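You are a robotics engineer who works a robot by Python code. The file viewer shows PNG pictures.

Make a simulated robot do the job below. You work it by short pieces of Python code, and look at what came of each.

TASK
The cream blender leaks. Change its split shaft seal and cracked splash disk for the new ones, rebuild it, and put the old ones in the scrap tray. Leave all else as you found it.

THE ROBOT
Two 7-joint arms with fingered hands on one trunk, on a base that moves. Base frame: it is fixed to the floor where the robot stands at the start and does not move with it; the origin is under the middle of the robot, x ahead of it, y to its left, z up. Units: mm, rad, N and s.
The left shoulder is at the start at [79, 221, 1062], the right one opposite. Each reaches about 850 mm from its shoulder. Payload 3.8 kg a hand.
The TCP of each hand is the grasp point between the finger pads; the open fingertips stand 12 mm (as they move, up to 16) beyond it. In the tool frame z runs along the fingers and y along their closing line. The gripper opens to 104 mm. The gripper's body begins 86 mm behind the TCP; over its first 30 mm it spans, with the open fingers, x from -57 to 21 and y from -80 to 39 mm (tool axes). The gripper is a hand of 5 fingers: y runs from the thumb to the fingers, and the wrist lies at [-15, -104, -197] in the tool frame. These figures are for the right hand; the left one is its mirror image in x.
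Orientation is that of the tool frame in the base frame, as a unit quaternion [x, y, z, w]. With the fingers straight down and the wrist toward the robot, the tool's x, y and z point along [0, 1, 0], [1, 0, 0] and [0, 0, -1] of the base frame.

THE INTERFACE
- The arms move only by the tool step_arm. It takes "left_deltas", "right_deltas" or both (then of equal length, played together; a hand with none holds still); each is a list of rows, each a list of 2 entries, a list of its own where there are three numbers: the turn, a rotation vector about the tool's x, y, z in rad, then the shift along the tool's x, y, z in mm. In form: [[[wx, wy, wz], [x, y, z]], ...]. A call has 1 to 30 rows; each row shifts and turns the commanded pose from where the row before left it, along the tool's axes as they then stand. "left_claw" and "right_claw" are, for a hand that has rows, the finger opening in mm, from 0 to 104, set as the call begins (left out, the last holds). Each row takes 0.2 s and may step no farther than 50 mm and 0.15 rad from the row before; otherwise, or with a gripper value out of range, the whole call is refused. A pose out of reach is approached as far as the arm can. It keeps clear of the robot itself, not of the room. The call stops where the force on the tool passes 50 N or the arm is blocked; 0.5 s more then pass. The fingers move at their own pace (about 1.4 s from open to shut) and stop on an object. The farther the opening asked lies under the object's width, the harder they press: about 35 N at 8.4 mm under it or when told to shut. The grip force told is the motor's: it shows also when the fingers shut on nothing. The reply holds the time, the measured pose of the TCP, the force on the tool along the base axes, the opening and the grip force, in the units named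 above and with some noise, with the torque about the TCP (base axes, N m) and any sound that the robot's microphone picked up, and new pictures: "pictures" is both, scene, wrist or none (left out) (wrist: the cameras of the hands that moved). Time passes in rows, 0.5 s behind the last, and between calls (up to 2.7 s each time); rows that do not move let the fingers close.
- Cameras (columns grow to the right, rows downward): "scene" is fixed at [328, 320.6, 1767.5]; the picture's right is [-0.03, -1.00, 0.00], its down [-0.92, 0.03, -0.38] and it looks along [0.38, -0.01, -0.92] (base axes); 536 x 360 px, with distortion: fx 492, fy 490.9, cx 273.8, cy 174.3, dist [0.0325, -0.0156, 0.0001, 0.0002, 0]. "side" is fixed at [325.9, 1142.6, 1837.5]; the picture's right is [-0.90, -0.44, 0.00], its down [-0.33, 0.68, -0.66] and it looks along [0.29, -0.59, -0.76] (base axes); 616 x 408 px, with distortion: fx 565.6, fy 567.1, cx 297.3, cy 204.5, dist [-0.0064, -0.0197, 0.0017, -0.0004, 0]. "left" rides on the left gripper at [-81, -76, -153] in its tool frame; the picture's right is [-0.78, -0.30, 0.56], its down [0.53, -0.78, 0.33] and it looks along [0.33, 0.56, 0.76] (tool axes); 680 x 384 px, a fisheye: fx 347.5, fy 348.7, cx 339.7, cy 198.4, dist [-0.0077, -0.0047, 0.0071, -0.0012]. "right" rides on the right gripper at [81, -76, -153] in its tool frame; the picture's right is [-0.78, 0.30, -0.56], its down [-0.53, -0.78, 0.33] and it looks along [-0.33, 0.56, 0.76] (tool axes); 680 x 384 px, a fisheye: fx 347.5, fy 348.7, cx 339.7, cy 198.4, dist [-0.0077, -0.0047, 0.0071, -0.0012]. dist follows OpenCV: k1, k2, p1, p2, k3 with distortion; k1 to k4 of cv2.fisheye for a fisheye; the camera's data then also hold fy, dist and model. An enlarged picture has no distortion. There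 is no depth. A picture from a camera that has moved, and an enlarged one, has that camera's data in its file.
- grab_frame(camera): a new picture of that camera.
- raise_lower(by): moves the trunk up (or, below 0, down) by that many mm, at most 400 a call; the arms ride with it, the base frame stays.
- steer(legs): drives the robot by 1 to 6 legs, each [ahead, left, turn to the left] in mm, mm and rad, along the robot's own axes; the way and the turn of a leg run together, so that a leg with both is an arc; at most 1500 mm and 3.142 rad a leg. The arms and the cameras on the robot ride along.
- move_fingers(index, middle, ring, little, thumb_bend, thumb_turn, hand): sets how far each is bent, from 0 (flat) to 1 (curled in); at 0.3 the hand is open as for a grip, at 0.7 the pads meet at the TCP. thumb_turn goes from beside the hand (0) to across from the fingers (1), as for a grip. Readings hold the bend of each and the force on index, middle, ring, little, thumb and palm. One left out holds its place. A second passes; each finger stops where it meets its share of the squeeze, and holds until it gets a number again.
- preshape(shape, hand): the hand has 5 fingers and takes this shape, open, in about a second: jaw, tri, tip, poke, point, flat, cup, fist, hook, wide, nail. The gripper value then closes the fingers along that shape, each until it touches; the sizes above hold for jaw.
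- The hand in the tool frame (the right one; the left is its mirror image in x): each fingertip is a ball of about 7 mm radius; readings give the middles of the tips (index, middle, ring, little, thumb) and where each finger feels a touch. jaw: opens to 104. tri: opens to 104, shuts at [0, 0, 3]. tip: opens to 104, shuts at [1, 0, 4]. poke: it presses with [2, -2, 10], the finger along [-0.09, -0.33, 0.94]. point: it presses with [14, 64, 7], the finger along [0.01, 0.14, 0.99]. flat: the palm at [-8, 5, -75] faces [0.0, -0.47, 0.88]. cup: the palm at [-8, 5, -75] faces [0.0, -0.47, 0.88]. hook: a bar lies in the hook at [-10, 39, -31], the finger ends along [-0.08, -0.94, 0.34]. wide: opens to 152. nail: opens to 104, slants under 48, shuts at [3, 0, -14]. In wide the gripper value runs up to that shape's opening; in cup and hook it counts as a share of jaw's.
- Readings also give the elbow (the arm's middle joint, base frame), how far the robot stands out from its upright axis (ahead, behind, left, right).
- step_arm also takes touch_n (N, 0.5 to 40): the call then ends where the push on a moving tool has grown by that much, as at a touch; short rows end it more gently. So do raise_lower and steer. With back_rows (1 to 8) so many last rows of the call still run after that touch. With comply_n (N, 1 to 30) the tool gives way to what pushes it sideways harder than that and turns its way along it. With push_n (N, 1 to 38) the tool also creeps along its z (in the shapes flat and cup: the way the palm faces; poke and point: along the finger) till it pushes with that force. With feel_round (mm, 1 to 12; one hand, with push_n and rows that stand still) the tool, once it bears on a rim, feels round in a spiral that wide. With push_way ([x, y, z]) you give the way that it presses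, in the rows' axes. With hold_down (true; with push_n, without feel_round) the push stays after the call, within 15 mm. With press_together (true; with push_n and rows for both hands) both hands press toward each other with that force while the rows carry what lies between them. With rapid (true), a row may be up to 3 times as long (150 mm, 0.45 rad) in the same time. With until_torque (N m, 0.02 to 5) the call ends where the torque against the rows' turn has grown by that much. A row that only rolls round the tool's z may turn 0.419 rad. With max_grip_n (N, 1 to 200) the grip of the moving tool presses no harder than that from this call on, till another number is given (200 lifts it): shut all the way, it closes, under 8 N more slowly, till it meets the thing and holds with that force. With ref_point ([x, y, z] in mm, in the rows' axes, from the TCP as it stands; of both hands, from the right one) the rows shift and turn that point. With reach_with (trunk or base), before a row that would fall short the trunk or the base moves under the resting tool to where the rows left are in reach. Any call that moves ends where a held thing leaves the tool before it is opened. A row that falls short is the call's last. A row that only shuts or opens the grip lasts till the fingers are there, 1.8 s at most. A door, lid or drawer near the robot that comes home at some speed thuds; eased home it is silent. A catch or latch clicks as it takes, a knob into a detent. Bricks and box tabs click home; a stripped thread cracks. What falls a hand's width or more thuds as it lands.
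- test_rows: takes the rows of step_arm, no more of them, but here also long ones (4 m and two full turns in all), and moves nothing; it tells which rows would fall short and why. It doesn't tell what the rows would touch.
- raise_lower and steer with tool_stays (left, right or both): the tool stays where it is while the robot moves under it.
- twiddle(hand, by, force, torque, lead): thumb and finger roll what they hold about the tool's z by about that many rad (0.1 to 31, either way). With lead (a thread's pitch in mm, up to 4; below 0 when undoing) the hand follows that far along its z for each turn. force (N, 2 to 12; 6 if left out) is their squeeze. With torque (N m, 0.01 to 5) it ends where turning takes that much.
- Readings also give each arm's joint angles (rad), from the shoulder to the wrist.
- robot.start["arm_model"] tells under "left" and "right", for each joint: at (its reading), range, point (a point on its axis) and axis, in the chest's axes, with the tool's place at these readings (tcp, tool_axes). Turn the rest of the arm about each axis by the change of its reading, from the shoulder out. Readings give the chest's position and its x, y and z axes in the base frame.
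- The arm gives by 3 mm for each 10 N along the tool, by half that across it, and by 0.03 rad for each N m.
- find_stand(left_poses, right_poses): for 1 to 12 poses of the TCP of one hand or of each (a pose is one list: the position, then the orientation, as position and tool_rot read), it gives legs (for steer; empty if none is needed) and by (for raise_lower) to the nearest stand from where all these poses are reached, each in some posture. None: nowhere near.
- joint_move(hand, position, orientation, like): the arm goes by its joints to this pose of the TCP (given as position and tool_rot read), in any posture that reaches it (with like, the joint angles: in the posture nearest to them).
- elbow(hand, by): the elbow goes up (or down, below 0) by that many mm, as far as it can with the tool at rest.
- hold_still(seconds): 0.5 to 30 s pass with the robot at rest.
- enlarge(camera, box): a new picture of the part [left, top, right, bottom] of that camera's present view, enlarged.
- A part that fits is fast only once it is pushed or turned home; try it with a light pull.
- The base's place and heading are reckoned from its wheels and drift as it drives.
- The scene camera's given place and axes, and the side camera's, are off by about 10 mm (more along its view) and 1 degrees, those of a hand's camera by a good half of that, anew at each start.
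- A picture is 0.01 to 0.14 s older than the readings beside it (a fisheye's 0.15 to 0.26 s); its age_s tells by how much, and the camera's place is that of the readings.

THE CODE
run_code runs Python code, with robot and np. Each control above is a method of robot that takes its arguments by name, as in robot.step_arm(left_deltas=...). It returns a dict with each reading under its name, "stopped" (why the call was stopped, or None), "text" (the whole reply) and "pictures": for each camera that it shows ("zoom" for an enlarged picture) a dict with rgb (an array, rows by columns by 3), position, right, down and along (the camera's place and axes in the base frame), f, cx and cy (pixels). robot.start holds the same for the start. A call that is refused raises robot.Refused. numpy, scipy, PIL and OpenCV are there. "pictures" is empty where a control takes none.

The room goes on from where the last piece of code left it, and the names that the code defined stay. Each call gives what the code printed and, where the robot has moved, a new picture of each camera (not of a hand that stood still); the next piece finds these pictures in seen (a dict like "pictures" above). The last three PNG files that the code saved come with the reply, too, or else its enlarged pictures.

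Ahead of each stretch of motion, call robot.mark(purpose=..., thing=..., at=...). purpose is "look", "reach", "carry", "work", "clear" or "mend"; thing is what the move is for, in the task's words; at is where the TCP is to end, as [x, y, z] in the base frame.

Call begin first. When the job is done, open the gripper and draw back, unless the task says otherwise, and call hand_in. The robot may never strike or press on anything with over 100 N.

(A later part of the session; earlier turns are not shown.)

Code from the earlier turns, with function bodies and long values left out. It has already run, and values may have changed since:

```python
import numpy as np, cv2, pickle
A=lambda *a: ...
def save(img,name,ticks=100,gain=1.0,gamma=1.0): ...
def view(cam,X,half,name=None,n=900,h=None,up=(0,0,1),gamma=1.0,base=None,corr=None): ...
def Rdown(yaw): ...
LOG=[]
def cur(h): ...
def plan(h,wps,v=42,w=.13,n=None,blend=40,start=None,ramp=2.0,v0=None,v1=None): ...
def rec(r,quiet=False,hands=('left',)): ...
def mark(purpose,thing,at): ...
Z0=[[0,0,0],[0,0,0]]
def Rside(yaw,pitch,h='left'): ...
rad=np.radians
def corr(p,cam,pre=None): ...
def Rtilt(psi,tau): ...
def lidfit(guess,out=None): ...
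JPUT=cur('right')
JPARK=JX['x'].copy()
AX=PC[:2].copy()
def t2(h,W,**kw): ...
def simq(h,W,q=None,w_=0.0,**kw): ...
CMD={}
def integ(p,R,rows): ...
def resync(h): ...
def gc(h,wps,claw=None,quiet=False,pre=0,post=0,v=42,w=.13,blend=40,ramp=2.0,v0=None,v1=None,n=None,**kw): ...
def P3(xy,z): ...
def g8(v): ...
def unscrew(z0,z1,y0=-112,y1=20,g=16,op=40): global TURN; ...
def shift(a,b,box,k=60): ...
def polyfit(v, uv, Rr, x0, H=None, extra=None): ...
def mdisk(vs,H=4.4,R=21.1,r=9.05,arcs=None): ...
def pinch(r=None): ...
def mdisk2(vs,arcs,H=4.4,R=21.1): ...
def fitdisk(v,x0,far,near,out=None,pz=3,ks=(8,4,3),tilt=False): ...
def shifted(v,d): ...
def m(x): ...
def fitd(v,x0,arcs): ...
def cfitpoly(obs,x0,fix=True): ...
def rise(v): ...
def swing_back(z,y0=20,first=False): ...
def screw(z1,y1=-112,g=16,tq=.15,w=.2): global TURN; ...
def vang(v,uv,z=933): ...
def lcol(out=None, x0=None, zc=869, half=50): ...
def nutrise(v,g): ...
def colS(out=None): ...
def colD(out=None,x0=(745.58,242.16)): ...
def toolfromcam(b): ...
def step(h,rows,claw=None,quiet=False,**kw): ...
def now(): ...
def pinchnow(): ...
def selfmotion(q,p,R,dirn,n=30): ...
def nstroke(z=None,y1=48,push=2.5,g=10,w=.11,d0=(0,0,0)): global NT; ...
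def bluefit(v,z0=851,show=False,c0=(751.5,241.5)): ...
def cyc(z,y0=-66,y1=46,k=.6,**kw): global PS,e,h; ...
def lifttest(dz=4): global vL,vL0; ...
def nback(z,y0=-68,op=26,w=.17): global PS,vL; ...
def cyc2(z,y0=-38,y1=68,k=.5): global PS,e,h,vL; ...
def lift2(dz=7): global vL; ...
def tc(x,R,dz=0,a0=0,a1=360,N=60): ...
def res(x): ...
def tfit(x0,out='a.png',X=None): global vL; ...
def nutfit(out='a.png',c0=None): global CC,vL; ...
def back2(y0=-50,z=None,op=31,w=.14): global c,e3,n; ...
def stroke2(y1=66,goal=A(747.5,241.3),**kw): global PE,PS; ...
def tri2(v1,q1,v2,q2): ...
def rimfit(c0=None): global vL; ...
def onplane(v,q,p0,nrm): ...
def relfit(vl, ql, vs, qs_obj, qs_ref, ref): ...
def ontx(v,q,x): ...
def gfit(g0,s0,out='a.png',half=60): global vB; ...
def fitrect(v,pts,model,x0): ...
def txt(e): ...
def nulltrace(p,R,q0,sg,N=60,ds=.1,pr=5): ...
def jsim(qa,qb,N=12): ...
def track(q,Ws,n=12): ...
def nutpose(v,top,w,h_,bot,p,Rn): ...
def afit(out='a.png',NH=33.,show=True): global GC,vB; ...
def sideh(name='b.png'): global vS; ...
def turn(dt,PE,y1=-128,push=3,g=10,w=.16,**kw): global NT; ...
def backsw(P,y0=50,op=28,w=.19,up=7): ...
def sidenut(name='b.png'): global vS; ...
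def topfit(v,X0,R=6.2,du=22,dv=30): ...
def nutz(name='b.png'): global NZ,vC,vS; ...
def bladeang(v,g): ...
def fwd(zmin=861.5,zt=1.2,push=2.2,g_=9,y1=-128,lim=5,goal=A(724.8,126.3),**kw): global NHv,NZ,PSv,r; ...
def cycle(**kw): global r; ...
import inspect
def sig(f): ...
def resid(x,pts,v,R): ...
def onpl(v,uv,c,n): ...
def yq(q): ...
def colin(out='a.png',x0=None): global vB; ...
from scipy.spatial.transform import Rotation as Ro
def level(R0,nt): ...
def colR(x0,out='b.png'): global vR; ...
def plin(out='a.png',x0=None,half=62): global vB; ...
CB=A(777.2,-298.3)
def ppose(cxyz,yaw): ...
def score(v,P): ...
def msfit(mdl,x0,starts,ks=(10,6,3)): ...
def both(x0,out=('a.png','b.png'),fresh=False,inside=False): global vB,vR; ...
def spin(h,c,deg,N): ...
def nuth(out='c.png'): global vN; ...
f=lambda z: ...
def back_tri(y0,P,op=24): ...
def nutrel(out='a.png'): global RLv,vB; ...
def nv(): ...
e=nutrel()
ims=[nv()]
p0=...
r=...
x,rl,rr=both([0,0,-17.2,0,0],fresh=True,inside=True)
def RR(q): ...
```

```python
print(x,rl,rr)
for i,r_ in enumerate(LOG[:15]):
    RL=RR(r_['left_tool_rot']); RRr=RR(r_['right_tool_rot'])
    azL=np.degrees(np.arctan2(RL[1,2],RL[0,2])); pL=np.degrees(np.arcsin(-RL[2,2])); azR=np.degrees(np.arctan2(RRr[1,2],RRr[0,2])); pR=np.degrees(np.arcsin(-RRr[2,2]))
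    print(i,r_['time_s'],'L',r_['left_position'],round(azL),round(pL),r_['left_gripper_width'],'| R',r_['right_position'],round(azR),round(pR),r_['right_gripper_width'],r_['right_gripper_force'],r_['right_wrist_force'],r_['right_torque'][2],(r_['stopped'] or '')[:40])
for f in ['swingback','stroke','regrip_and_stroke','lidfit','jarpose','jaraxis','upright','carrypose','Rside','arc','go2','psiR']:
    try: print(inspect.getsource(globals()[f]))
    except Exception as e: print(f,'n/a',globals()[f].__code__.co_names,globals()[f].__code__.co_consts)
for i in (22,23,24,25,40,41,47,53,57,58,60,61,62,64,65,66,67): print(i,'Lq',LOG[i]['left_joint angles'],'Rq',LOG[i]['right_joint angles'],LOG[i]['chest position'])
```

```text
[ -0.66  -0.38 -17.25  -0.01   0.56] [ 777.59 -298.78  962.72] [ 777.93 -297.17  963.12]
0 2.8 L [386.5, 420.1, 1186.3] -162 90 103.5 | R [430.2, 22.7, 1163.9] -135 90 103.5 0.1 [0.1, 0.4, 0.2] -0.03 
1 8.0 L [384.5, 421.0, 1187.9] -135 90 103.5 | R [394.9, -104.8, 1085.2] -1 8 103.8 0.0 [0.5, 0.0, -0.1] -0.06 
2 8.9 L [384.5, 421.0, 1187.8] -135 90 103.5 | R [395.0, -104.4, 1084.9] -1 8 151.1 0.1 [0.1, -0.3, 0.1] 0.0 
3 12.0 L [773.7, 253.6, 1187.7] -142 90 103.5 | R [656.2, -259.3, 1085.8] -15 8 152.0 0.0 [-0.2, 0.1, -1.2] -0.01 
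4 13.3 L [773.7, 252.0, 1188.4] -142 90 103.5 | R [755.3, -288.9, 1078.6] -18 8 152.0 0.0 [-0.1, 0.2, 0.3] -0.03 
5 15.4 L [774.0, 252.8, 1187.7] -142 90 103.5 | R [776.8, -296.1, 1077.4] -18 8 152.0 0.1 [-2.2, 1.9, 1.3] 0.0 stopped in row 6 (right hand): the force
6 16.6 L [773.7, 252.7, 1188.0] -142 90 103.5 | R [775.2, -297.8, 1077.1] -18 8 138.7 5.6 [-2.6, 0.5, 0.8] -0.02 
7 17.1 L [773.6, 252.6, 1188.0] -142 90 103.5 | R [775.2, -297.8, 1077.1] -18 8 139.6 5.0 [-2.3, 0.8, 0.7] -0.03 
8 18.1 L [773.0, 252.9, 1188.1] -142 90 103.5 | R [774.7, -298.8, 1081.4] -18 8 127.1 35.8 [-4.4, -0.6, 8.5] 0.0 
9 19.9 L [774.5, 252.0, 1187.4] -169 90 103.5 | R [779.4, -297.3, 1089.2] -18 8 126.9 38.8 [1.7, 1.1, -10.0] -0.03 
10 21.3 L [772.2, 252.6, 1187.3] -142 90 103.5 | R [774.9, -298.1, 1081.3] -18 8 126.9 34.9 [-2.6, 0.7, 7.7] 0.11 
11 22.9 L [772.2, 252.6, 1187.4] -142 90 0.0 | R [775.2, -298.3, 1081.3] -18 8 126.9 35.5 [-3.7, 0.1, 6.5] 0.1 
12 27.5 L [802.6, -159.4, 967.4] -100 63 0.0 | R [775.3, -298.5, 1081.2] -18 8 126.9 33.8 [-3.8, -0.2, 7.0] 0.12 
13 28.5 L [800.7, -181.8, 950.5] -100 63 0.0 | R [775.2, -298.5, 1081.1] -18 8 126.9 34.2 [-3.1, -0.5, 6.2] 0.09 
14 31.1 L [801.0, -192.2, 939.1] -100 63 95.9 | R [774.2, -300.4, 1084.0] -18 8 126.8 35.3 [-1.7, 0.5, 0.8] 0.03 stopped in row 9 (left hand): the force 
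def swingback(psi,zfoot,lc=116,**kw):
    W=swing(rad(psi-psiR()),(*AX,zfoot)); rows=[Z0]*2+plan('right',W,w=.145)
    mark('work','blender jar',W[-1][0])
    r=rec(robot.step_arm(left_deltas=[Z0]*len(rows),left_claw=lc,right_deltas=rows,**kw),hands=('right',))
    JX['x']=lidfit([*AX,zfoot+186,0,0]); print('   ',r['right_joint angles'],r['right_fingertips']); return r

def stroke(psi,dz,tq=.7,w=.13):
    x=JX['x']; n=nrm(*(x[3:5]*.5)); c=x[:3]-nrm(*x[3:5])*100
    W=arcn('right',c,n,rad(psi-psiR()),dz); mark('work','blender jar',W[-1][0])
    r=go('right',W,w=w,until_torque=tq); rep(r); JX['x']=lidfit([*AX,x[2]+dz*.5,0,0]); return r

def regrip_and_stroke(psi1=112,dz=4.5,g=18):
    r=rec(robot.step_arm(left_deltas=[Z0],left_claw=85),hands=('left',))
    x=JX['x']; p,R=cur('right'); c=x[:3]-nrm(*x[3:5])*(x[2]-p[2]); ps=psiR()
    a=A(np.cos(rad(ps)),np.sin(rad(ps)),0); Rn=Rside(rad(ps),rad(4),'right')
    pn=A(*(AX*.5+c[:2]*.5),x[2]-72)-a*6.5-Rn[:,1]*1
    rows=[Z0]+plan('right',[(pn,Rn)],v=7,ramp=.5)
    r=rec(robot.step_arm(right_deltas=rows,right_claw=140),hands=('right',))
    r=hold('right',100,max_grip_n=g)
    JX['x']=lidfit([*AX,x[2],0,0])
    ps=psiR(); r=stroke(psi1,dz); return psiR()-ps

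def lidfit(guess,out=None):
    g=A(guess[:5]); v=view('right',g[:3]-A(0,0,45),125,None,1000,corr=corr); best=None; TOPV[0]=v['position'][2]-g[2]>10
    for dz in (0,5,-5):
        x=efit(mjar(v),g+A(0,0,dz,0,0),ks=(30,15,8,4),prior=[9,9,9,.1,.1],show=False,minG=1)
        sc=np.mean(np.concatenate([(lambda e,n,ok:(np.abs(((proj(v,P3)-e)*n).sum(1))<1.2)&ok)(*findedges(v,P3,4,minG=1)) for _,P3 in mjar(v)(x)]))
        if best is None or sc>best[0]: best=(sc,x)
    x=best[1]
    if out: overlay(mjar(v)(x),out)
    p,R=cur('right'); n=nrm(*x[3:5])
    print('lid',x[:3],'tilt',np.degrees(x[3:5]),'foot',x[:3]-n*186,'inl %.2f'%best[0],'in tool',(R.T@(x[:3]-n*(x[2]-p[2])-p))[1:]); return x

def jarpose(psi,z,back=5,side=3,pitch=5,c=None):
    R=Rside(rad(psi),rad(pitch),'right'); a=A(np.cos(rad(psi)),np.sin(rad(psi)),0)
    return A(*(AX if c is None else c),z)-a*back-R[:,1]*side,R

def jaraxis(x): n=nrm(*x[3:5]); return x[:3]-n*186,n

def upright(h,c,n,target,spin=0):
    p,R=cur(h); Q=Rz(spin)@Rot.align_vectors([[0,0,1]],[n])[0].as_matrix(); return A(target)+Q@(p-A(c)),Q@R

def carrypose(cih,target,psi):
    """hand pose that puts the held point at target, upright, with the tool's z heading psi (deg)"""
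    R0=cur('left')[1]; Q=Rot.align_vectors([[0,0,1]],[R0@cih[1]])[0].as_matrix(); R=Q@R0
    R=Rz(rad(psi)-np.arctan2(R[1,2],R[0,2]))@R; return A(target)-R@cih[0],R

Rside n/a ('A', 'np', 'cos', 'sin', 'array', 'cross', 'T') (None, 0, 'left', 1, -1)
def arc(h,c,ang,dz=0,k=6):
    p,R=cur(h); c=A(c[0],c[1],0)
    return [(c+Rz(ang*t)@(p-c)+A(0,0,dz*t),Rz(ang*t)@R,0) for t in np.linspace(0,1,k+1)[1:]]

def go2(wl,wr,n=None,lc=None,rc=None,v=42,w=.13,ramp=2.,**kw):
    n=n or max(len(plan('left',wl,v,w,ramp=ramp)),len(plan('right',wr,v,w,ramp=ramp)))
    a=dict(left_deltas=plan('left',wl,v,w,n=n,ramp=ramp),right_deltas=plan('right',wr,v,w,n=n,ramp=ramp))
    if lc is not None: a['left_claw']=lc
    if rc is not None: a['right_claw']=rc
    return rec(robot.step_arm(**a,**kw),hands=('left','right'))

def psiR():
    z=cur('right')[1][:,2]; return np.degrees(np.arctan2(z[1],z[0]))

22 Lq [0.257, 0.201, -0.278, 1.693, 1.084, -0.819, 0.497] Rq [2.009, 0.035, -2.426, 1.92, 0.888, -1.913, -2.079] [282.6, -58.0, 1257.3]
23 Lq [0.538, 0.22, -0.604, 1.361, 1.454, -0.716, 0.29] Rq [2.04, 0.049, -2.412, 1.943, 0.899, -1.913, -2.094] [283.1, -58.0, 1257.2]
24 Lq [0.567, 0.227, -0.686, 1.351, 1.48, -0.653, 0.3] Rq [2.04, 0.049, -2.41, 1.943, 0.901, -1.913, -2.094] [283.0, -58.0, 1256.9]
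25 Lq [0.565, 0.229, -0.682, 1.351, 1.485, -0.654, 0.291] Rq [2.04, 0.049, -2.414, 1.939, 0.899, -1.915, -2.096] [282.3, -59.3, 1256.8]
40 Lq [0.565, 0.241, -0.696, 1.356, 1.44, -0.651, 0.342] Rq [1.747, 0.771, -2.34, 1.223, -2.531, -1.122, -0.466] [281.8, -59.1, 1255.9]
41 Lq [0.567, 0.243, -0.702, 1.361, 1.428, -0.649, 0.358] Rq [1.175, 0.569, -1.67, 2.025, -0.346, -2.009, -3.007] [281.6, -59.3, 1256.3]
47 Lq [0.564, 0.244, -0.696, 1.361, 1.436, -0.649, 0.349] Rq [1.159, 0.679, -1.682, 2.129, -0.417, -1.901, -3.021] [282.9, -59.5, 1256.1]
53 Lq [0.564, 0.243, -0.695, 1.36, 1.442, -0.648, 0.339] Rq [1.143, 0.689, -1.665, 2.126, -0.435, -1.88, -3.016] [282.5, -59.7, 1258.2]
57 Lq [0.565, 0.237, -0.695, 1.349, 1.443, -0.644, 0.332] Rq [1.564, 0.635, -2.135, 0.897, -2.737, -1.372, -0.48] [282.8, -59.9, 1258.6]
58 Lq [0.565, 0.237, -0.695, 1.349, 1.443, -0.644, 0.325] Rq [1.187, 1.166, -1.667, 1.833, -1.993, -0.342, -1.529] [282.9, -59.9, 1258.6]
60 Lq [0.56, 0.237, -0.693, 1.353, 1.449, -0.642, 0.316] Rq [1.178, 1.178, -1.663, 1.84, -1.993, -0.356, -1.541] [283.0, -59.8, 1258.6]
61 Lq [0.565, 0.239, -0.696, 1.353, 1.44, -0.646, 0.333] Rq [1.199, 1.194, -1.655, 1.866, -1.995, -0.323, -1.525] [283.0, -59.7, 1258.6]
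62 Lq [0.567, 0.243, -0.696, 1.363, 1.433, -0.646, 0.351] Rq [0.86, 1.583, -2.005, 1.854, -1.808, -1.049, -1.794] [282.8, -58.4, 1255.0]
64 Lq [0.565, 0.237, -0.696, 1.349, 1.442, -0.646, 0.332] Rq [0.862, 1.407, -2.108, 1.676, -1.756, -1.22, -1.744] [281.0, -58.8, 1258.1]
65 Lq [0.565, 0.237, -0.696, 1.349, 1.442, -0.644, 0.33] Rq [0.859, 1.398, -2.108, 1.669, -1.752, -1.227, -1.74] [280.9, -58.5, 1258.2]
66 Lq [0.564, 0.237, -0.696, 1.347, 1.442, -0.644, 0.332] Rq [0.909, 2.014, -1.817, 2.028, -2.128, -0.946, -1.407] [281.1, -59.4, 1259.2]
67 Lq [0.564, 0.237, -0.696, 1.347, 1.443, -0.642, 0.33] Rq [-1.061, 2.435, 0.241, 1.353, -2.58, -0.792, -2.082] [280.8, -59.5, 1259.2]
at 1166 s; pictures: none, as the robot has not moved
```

```python
for i in (22,23,24,25,35,38,39,40,46,47,52,53,67,68): print(i,LOG[i]['left_bend'],LOG[i]['left_fingertips'][2:],LOG[i]['left_finger forces'],LOG[i]['left_wrist_force'])
for i in (58,60,61,62,63,64,65): print(i,LOG[i]['right_fingertips'],LOG[i]['right_finger forces'],LOG[i].get('right_touch'))
print(JPARK,JPUT,AX,CMD['right'])
resync('right')
R66=RR(LOG[66]['right_tool_rot'])
W=[(A(745,-470,1010),Rtilt(rad(50),rad(15))),(A(690,-520,1095),Rside(rad(48),rad(45),'right')),(A(519,-533,1061),Rside(rad(43),rad(4),'right')),(A(490,-545,1000),Rside(rad(42),rad(2),'right')),(A(490,-545,893),Rside(rad(42),rad(2),'right')),(A(553.5,-485,891),Rside(rad(42),rad(2),'right'))]
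print(np.abs(Rtilt(rad(50),rad(15))-CMD['right'][1]).max())
print(t2('right',W)); print(simq('right',W))
```

```text
22 [0.15, 0.21, 0.21, 0.14, 0.0, 0.82] [[28.5, 74.2, -11.1], [45.6, 69.0, -28.1], [-1.0, -79.8, -11.3]] [0.0, 0.0, 0.1, 0.0, 0.0, 0.0] [0.4, -0.1, -0.5]
23 [0.24, 0.24, 0.22, 0.15, 0.0, 1.0] [[26.6, 71.6, -7.0], [43.8, 67.8, -26.9], [0.3, -71.3, -6.2]] [0.0, 0.0, 0.0, 0.0, 0.1, 0.0] [-0.1, -0.5, -0.1]
24 [0.24, 0.24, 0.22, 0.15, 0.0, 1.0] [[26.6, 71.6, -7.0], [43.8, 67.8, -26.9], [0.3, -71.3, -6.2]] [0.0, 0.0, 0.0, 0.0, 0.0, 0.1] [-0.1, 0.6, -0.1]
25 [0.31, 0.33, 0.34, 0.3, 0.3, 0.97] [[26.8, 55.2, 1.0], [43.5, 56.8, -19.7], [0.1, -56.4, 1.5]] [25.5, 8.9, 4.3, 1.9, 43.9, 0.0] [0.3, 3.4, 0.4]
35 [0.31, 0.32, 0.33, 0.37, 0.35, 0.98] [[28.4, 54.9, 1.6], [41.3, 51.8, -16.5], [1.2, -57.0, 2.0]] [29.3, 10.4, 4.0, 3.0, 45.9, 0.0] [-2.2, 2.4, 2.7]
38 [0.31, 0.31, 0.33, 0.13, 0.36, 0.97] [[26.9, 56.1, 1.0], [49.2, 68.1, -26.7], [-0.1, -55.6, 2.7]] [17.4, 12.9, 4.5, 0.0, 36.0, 0.0] [-0.7, -0.3, 1.9]
39 [0.31, 0.31, 0.33, 0.09, 0.35, 0.98] [[27.6, 56.1, 0.9], [50.5, 70.5, -29.0], [1.2, -54.8, 3.1]] [17.6, 12.8, 4.6, 0.1, 35.8, 0.0] [-0.1, 0.5, -2.4]
40 [0.31, 0.31, 0.33, 0.09, 0.35, 0.98] [[26.5, 55.5, 1.7], [50.2, 71.4, -30.1], [1.2, -54.8, 3.1]] [16.9, 12.6, 4.6, 0.0, 34.4, 0.0] [0.1, 0.0, 1.0]
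46 [0.27, 0.27, 0.26, 0.24, 0.15, 0.97] [[28.0, 64.9, -3.2], [43.4, 61.8, -23.7], [0.0, -65.1, -0.6]] [0.0, 0.1, 0.0, 0.0, 0.0, 0.0] [0.0, 0.1, 0.2]
47 [0.31, 0.33, 0.34, 0.3, 0.35, 0.97] [[28.4, 54.4, -0.5], [43.1, 57.4, -20.1], [-0.1, -57.0, 2.6]] [25.2, 9.4, 4.6, 0.2, 42.0, 0.0] [0.5, 3.3, 0.7]
52 [0.28, 0.27, 0.26, 0.23, 0.11, 0.97] [[27.1, 66.1, -2.7], [43.2, 62.6, -23.0], [0.5, -64.8, -1.9]] [0.1, 0.1, 0.1, 0.1, 0.0, 0.1] [-0.3, 0.8, -0.3]
53 [0.33, 0.33, 0.35, 0.32, 0.36, 0.97] [[27.6, 54.0, -0.4], [42.9, 57.1, -18.7], [-0.5, -57.1, 1.7]] [21.4, 9.5, 5.5, 0.0, 38.8, 0.0] [-1.1, 3.3, -0.8]
67 [0.32, 0.33, 0.36, 0.31, 0.36, 0.97] [[28.1, 51.3, 1.0], [43.0, 56.6, -18.9], [-0.3, -57.0, 2.8]] [16.9, 9.9, 6.0, 0.0, 31.9, 0.0] [2.3, 2.1, 0.4]
68 [0.32, 0.33, 0.35, 0.31, 0.3, 0.98] [[28.1, 51.3, 1.0], [43.0, 56.6, -18.9], [1.2, -56.3, 1.8]] [16.3, 10.0, 6.0, 0.0, 32.5, 0.0] [-0.1, 0.3, -3.1]
58 [[5.3, 78.5, -9.8], [-11.4, 78.0, -8.9], [-26.6, 78.5, -12.3], [-43.7, 72.8, -31.6], [0.3, -79.1, -10.1]] [0.0, 0.0, 0.0, 0.0, 0.5, 0.0] [None, None, None, None, [-2.5, -46.2, -38.5]]
60 [[5.4, 65.8, -2.2], [-10.7, 66.2, -0.1], [-25.9, 65.3, -3.2], [-43.0, 58.9, -19.9], [-0.2, -65.2, -2.2]] [17.4, 9.7, 4.1, 0.0, 25.2, 0.0] [[6.6, 61.9, -6.2], [-10.5, 61.3, 0.2], [-26.5, 60.4, -2.6], None, [-0.1, -60.9, -1.0]]
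61 [[5.4, 65.8, -2.2], [-11.9, 65.3, -0.1], [-28.5, 64.6, -2.5], [-43.2, 57.8, -19.8], [-1.9, -64.3, -1.1]] [17.9, 9.8, 4.8, 1.1, 30.5, 0.0] [[6.2, 61.7, -5.8], [-11.0, 61.5, -0.3], [-28.2, 60.5, -2.8], [-42.3, 51.9, -20.0], [-0.7, -59.9, -2.5]]
62 [[4.8, 66.6, -2.7], [-12.1, 64.6, 0.2], [-28.5, 63.4, -1.7], [-43.8, 56.5, -19.0], [-0.2, -65.1, -1.6]] [17.3, 8.0, 5.7, 5.1, 35.0, 0.1] [[5.8, 60.8, -5.6], [-11.0, 60.9, 0.9], [-27.8, 60.0, -2.7], [-43.3, 51.2, -20.4], [-0.3, -60.1, -2.7]]
63 [[4.8, 66.6, -2.7], [-12.1, 64.6, 0.2], [-28.5, 63.4, -1.7], [-43.8, 56.5, -19.0], [-0.2, -65.1, -1.6]] [17.2, 8.0, 5.6, 5.0, 34.7, 0.0] [[6.2, 60.6, -5.7], [-10.9, 60.6, 1.6], [-28.0, 60.3, -1.6], [-44.3, 51.2, -20.2], [0.5, -61.0, -3.4]]
64 [[6.4, 66.5, -2.0], [-11.0, 65.3, 0.0], [-28.7, 63.2, -1.5], [-42.3, 55.0, -17.6], [1.5, -65.4, -0.9]] [16.4, 7.4, 5.8, 6.5, 34.3, 0.0] [[6.2, 61.6, -5.0], [-10.6, 59.4, 0.3], [-27.1, 58.4, -2.0], [-43.6, 50.2, -18.9], [0.9, -60.2, -4.4]]
65 [[6.0, 81.6, -12.3], [-12.7, 80.9, -11.8], [-27.2, 76.7, -11.6], [-45.5, 72.3, -31.2], [-0.1, -82.1, -12.0]] [0.0, 0.0, 0.1, 0.1, 0.0, 0.1] None
[ 561.77 -474.85  997.69    0.01    0.02] (array([ 553.5, -485.2,  891.5]), array([[ 0.02,  0.67,  0.74],
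       [ 0.02, -0.74,  0.67],
       [ 1.  , -0.  , -0.03]])) [ 777.54 -298.67] (array([ 756. , -455.1,  955.2]), array([[-0.77,  0.62,  0.17],
       [ 0.64,  0.74,  0.2 ],
       [-0.  ,  0.26, -0.96]]))
0.0052713350468254205
(28, 'every row is in reach')
[[-1.06  2.43  0.24  1.36 -2.59 -0.79 -2.08  0.  ]
 [-1.02  2.43  0.22  1.37 -2.6  -0.79 -2.06  0.  ]
 [-0.91  2.41  0.17  1.41 -2.63 -0.82 -2.02  0.  ]
 [-0.82  2.39  0.11  1.46 -2.63 -0.83 -1.96  0.  ]
 [-0.79  2.36  0.09  1.5  -2.58 -0.78 -1.9   0.  ]
 [-0.74  2.33  0.06  1.54 -2.54 -0.74 -1.84  0.  ]
 [-0.69  2.3   0.02  1.59 -2.5  -0.69 -1.78  0.  ]
 [-0.63  2.27 -0.02  1.64 -2.45 -0.63 -1.72  0.  ]
 [-0.57  2.25 -0.06  1.69 -2.41 -0.57 -1.67  0.  ]
 [-0.5   2.23 -0.11  1.75 -2.36 -0.51 -1.62  0.  ]
 [-0.42  2.21 -0.16  1.8  -2.3  -0.45 -1.56  0.  ]
 [-0.35  2.2  -0.21  1.85 -2.25 -0.38 -1.52  0.  ]
 [-0.27  2.19 -0.26  1.9  -2.19 -0.31 -1.48  0.  ]
 [-0.19  2.17 -0.31  1.96 -2.12 -0.23 -1.44  0.  ]
 [-0.1   2.15 -0.37  2.01 -2.05 -0.14 -1.42  0.  ]
 [ 0.02  2.1  -0.43  2.06 -1.99 -0.03 -1.41  0.  ]
 [ 0.23  2.04 -0.62  2.1  -1.98 -0.03 -1.42  0.  ]
 [ 0.47  2.03 -0.94  2.14 -1.98 -0.17 -1.45  0.  ]
 [ 0.58  2.05 -1.17  2.15 -1.95 -0.37 -1.49  0.  ]
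 [ 0.59  2.07 -1.32  2.15 -1.94 -0.59 -1.5   0.  ]
 [ 0.58  2.06 -1.46  2.12 -1.95 -0.81 -1.49  0.  ]
 [ 0.58  2.01 -1.57  2.07 -1.95 -0.99 -1.47  0.  ]
 [ 0.56  1.93 -1.67  1.98 -1.96 -1.12 -1.5   0.  ]
 [ 0.54  1.81 -1.74  1.86 -1.94 -1.21 -1.53  0.  ]
 [ 0.53  1.67 -1.78  1.73 -1.92 -1.26 -1.56  0.  ]
 [ 0.51  1.53 -1.81  1.6  -1.89 -1.3  -1.58  0.  ]
 [ 0.53  1.47 -1.79  1.62 -1.85 -1.25 -1.66  0.  ]
 [ 0.55  1.44 -1.77  1.67 -1.81 -1.19 -1.72  0.  ]
 [ 0.56  1.43 -1.77  1.68 -1.8  -1.17 -1.75  0.  ]]
at 1166 s; pictures: scene, side
```

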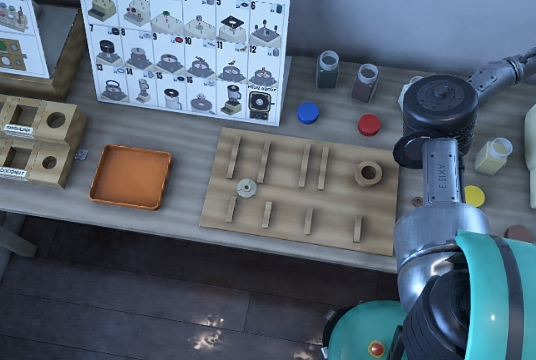

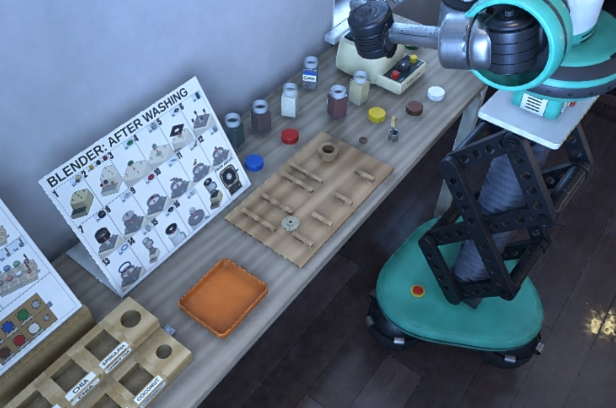

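```python
def gc2(wl,wr,n=None,lc=None,rc=None,v=42,w=.13,ramp=2.,blend=40,pre=0,post=0,**kw):
    n=n or max(len(plan('left',wl,v,w,ramp=ramp,blend=blend,start=CMD['left'])),len(plan('right',wr,v,w,ramp=ramp,blend=blend,start=CMD['right'])))
    L=[Z0]*pre+plan('left',wl,v,w,n=n,ramp=ramp,blend=blend,start=CMD['left'])+[Z0]*post; Rr=[Z0]*pre+plan('right',wr,v,w,n=n,ramp=ramp,blend=blend,start=CMD['right'])+[Z0]*post
    return step2(L,Rr,lc,rc,**kw)
def step2(L,Rr,lc=None,rc=None,**kw):
    a=dict(left_deltas=L,right_deltas=Rr)
    if lc is not None: a['left_claw']=lc
    if rc is not None: a['right_claw']=rc
    r=rec(robot.step_arm(**a,**kw),hands=('left','right'))
    for h,rows in (('left',L),('right',Rr)):
        if r['stopped'] or 'push_n' in kw or 'comply_n' in kw: resync(h)
        else: CMD[h]=integ(*CMD[h],rows)
    return r
RLs=Rside(rad(-118),rad(22),'left'); print(np.abs(RLs-RR(LOG[53]['left_tool_rot'])).max())
RJ=Rside(rad(42),rad(2),'right')
p0,R0=CMD['left']; print(p0)
WL=[(A(777,-293,1022),R0),(A(783,-287,1032),RLs)]
WR=[(A(745,-470,1010),Rtilt(rad(50),rad(15))),(A(690,-520,1095),Rside(rad(48),rad(45),'right')),(A(519,-533,1066),Rside(rad(43),rad(4),'right')),(A(490,-545,1020),RJ)]
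print(t2('left',WL)); print(simq('left',WL)[[0,5,10,-1]])
print(len(plan('left',WL,42,.13,start=CMD['left'])),len(plan('right',WR,42,.13,start=CMD['right'])))
```

```text
0.018397500763193547
[ 776.32 -298.7   993.24]
(15, 'every row is in reach')
[[ 1.32  0.18 -1.33  1.18  1.52 -1.05 -0.5   0.  ]
 [ 1.25  0.28 -1.21  1.24  1.64 -0.99 -0.26  0.  ]
 [ 1.06  0.42 -1.11  1.37  1.72 -0.73  0.15  0.  ]
 [ 0.93  0.52 -1.12  1.53  1.64 -0.43  0.64  0.  ]]
15 24
at 1166 s; pictures: scene, side
```

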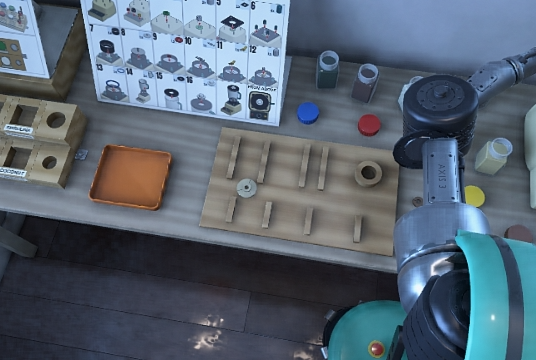

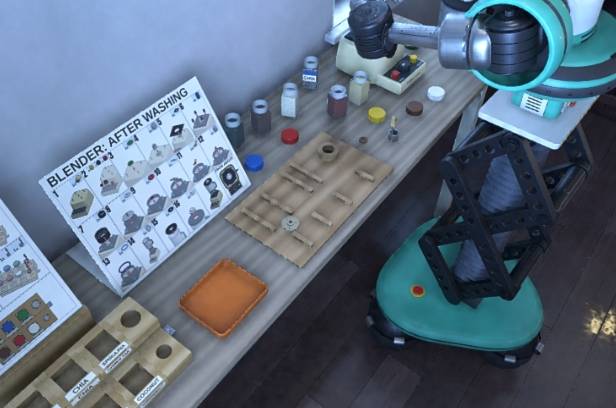

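```python
mark('reach','blender jar',(553,-485,891))
r=gc2(WL,WR,n=24,blend=30)
print(r['left_joint angles'],r['right_joint angles'])
if not r['stopped']:
    r=rec(robot.preshape(shape='wide',hand='left')); print(r['left_fingertips'])
    vB=view('left',P3(CB,955),110,'a.png',n=1000,gamma=.6,corr=corr)
    xj=lidfit([561.8,-474.9,997.7,0,0],out='b.png')
```

```text
L t1172 p [ 783.7 -287.1 1028.4] yaw -28.1 z [-0.436, -0.818, -0.376] F [-0.3, -0.1, 0.4] T [0.04, 0.02, 0.0] w 28.6 g 0.1 ff [0.1, 0.1, 0.1, 0.1, 0.0, 0.0]
R t1172 p [ 490.4 -543.5 1019. ] yaw -47.8 z [0.741, 0.671, -0.033] F [0.9, 0.2, 0.4] T [0.0, 0.03, -0.01] w 9.7 g 0.0 ff [0.0, 0.0, 0.0, 0.0, 0.0, 0.0]
[0.935, 0.515, -1.134, 1.513, 1.669, -0.419, 0.613] [0.449, 1.908, -1.625, 1.934, -1.937, -1.201, -1.494]
L t1173 p [ 783.7 -287.4 1028.6] yaw -28.1 z [-0.436, -0.818, -0.376] F [-0.1, -0.2, 0.2] T [-0.02, -0.03, 0.01] w 149.8 g 0.0 ff [0.0, 0.0, 0.0, 0.0, 0.0, 0.1]
[[-6.6, 80.9, -14.3], [10.5, 78.1, -10.7], [28.3, 74.4, -11.4], [46.5, 70.6, -30.6], [0.8, -82.3, -13.9]]
lid [ 567.12 -472.66  997.5 ] tilt [-0.14 -0.23] foot [ 567.59 -471.9   811.5 ] inl 0.51 in tool [ -1.03 104.19]
at 1173 s; pictures: scene, right, left, side, a.png, b.png
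```

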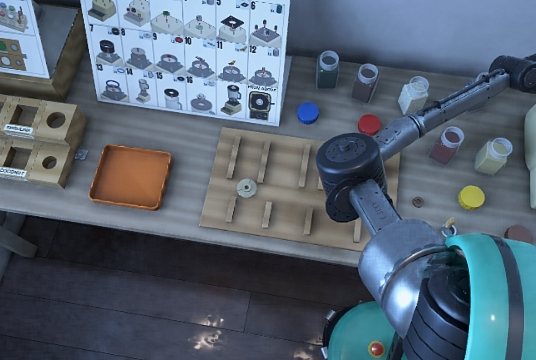

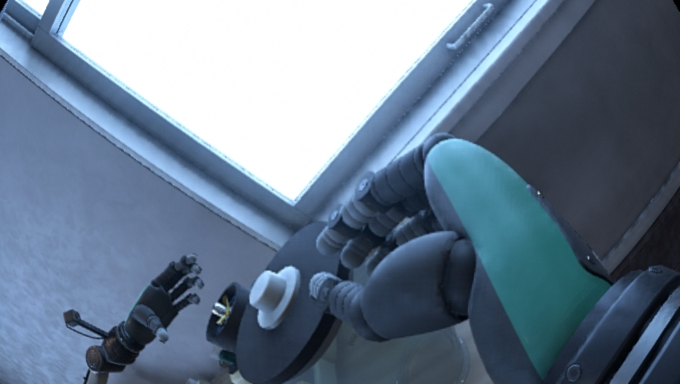

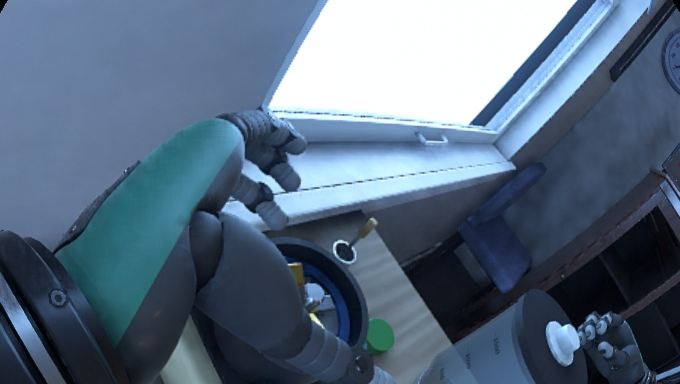

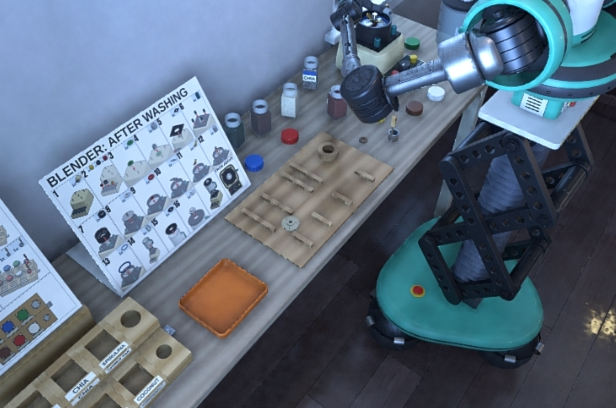

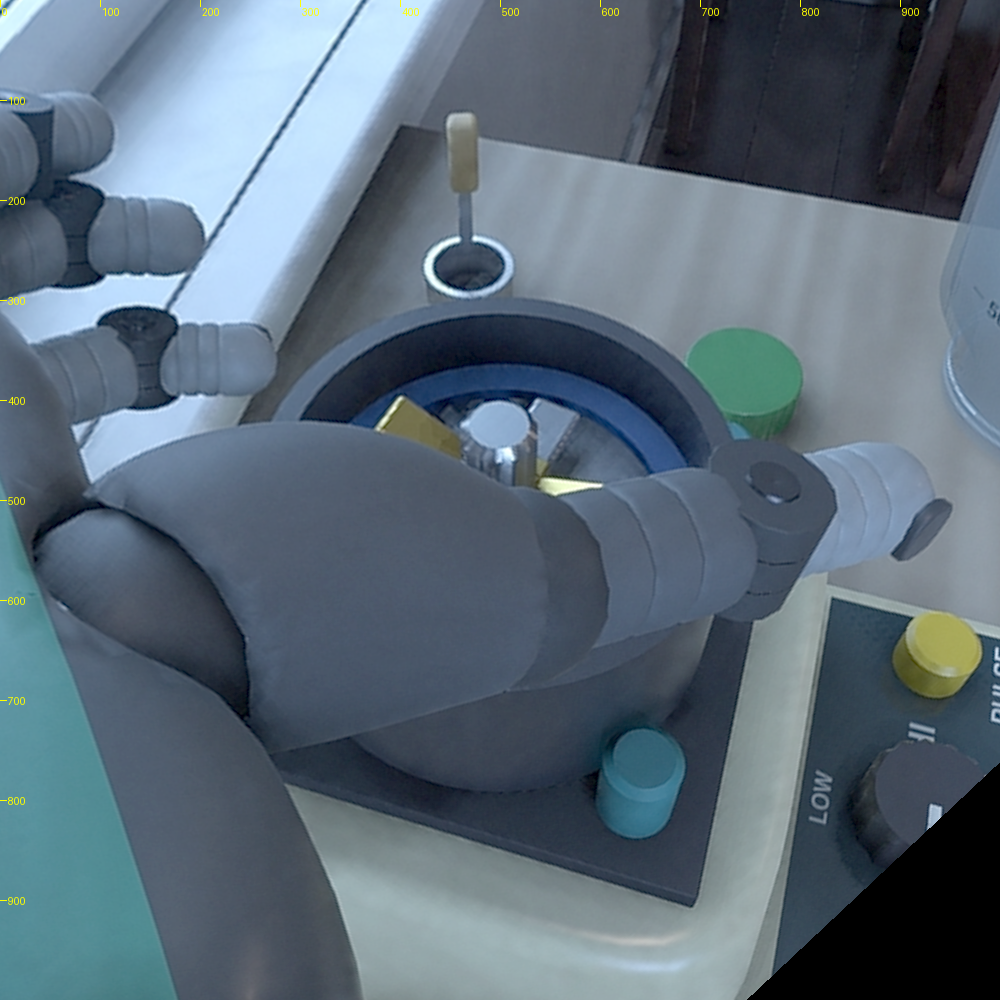

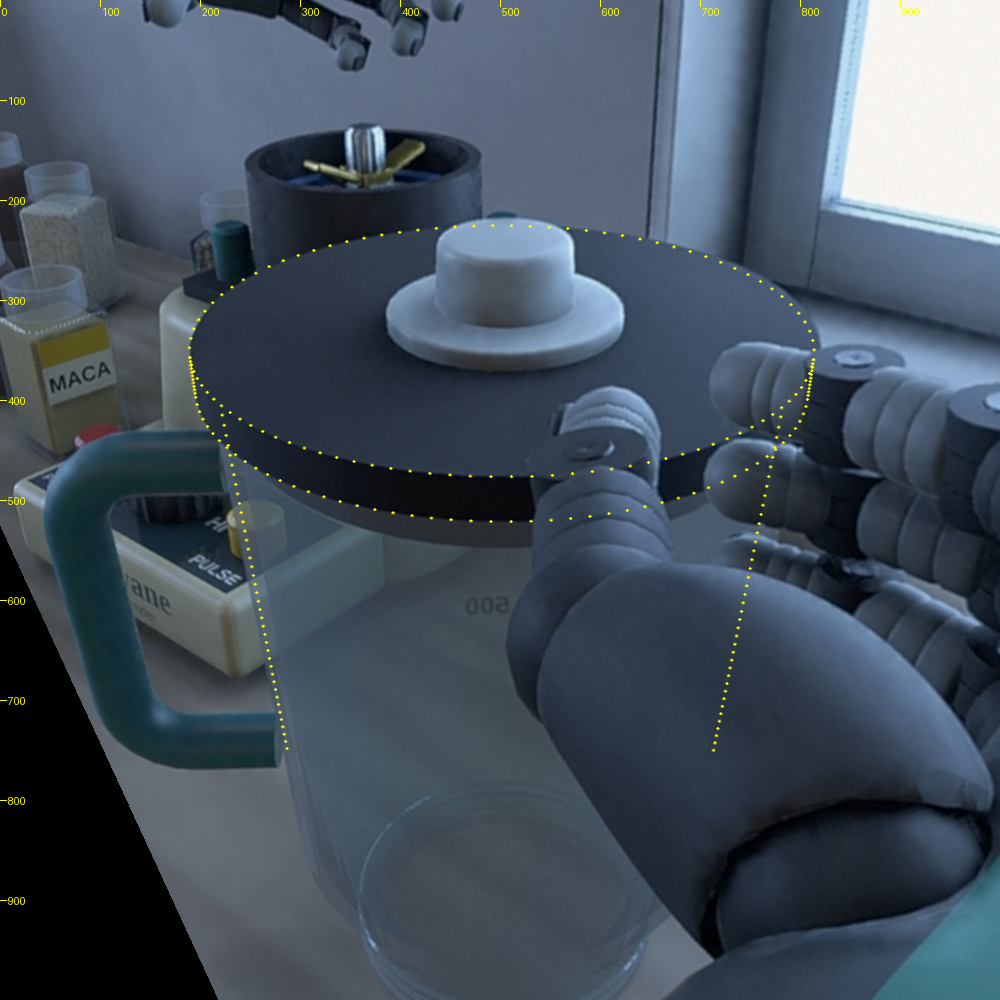

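```python
WL=[(A(779.8,-293.5,1000),RLs),(A(779.8,-294.0,952),RLs)]
WR=[(A(488,-545,960),RJ),(A(492,-541,900),RJ),(A(508,-526,892),RJ)]
r=gc2(WL,WR,lc=122,rc=152,v=16,blend=15,post=1)
print(r['left_finger forces'],r['left_fingertips'],r['right_fingertips'])
vB=view('left',P3(CB,955),110,'a.png',n=1000,gamma=.6,corr=corr)
xj=lidfit([562.8,-474.5,997.7,0,0],out='b.png')
```

```text
L t1175 p [ 781.2 -293.4  948.3] yaw -28.1 z [-0.436, -0.818, -0.376] F [-0.9, -0.5, -0.6] T [0.01, 0.0, -0.01] w 122.5 g 0.0 ff [0.0, 0.0, 0.0, 0.0, 0.0, 0.0]
R t1175 p [ 509.3 -525.5  891.6] yaw -47.8 z [0.741, 0.671, -0.033] F [-1.0, 0.1, 0.7] T [-0.01, 0.02, 0.01] w 150.7 g 0.0 ff [0.0, 0.0, 0.1, 0.0, 0.1, 0.1]
[0.0, 0.0, 0.0, 0.0, 0.0, 0.0] [[-5.5, 67.2, -2.3], [11.1, 68.2, -1.2], [26.6, 68.4, -5.3], [42.5, 64.9, -24.8], [0.4, -67.7, -4.6]] [[6.1, 82.6, -13.8], [-11.9, 83.2, -12.7], [-27.5, 84.0, -15.7], [-45.3, 77.1, -37.1], [-0.1, -83.4, -16.2]]
lid [ 561.25 -474.82  998.8 ] tilt [0.58 0.92] foot [ 559.37 -477.81  812.83] inl 0.61 in tool [-2.13 70.53]
at 1175 s; pictures: scene, right, left, side, a.png, b.png
```

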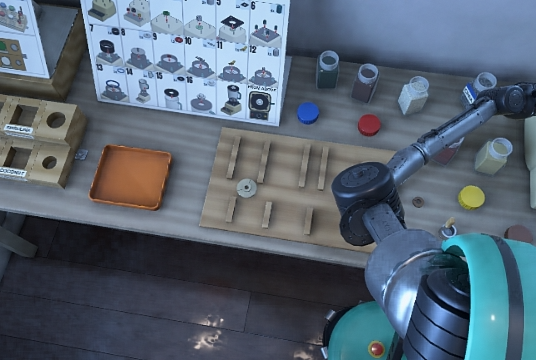

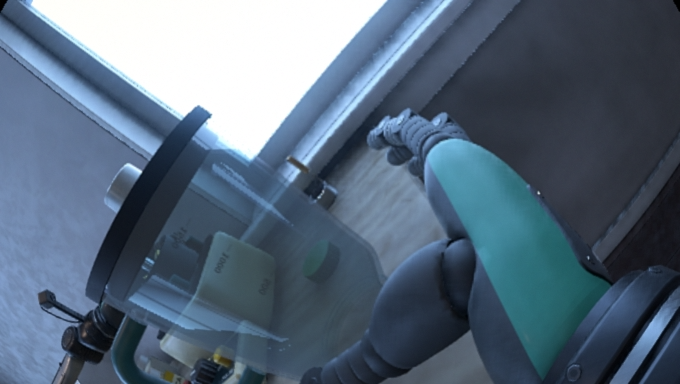

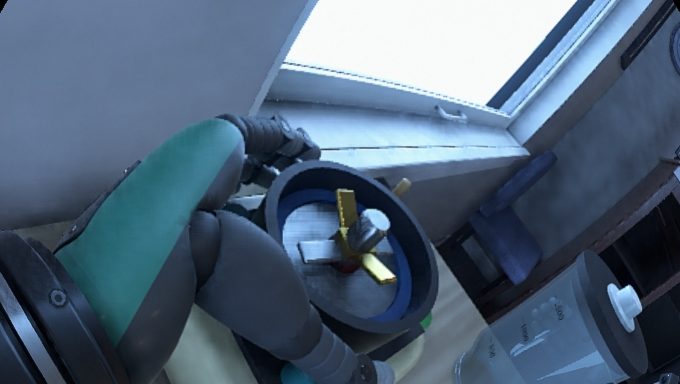

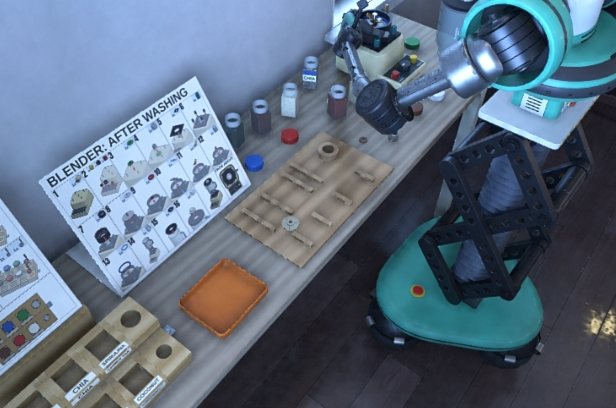

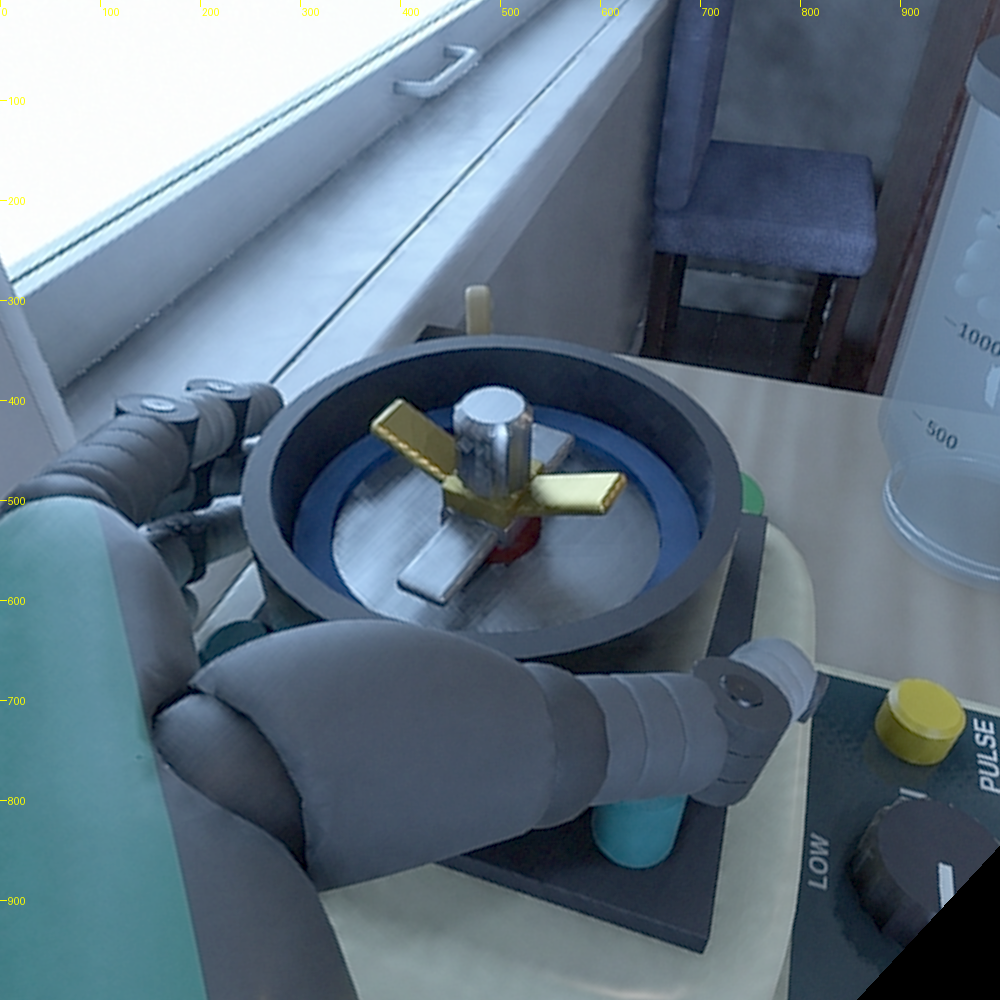

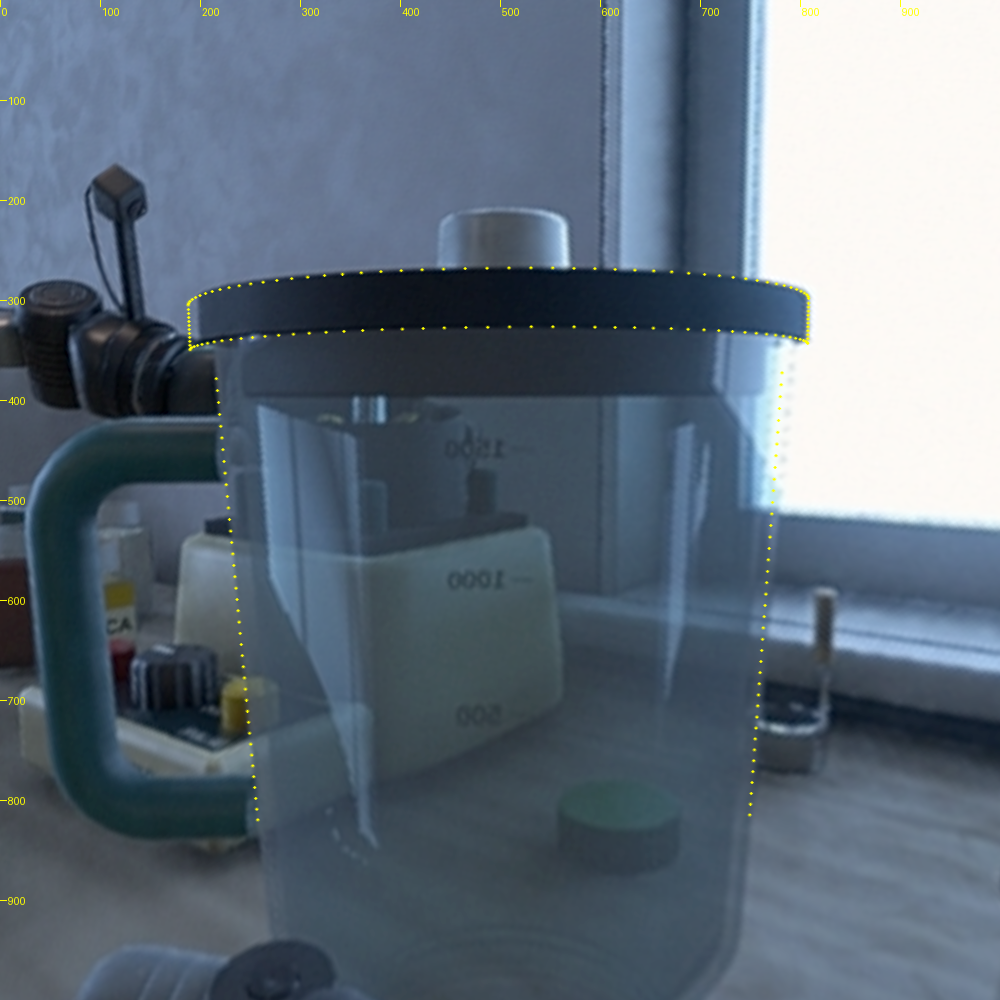

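```python
ax=A(560.3,-476.3); a=A(np.cos(rad(42)),np.sin(rad(42)))
p,Rn=cur('right'); err=CMD['right'][0]-p; print(err)
T=P3(ax-9.5*a+RJ[:2,1]*0.7,891)+err*A(1,1,0)
r=gc('right',[(T-P3(a*14,0),RJ),(T,RJ)],v=11,blend=2,ramp=2.5,post=1); print(r['right_finger forces'],r.get('right_touch'))
r=step('right',[Z0]*3,claw=95,max_grip_n=32); print(r['right_finger forces'],r.get('right_touch'),r['right_fingertips'])
xj=lidfit([561,-475.5,998,0,0],out='b.png')
```

```text
[-1.3 -0.5  0.4]
R t1177 p [ 553.7 -483.9  892. ] yaw -47.8 z [0.741, 0.671, -0.033] F [0.2, 0.7, 1.1] T [-0.02, 0.0, -0.02] w 150.7 g 0.1 ff [0.0, 0.0, 0.1, 0.0, 0.0, 0.0]
[0.0, 0.0, 0.1, 0.0, 0.0, 0.0] None
R t1179 p [ 552.8 -483.8  891.8] yaw -47.9 z [0.742, 0.67, -0.03] F [-0.2, -1.4, -0.1] T [-0.04, -0.08, -0.02] w 109.5 g 32.3 ff [24.1, 9.9, 2.4, 0.2, 36.6, 0.0]
[24.1, 9.9, 2.4, 0.2, 36.6, 0.0] [[7.7, 51.9, -16.1], [-10.9, 58.0, 3.4], [-26.8, 56.0, 1.3], None, [0.9, -62.4, -4.9]] [[5.7, 63.0, 1.2], [-11.1, 60.9, 2.9], [-26.2, 60.9, -1.3], [-42.7, 54.2, -17.8], [0.8, -67.8, -2.2]]
lid [ 560.95 -471.18  998.82] tilt [1.47 1.53] foot [ 556.19 -476.16  812.95] inl 0.51 in tool [-3.61 10.55]
at 1179 s; pictures: scene, right, side, b.png
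```

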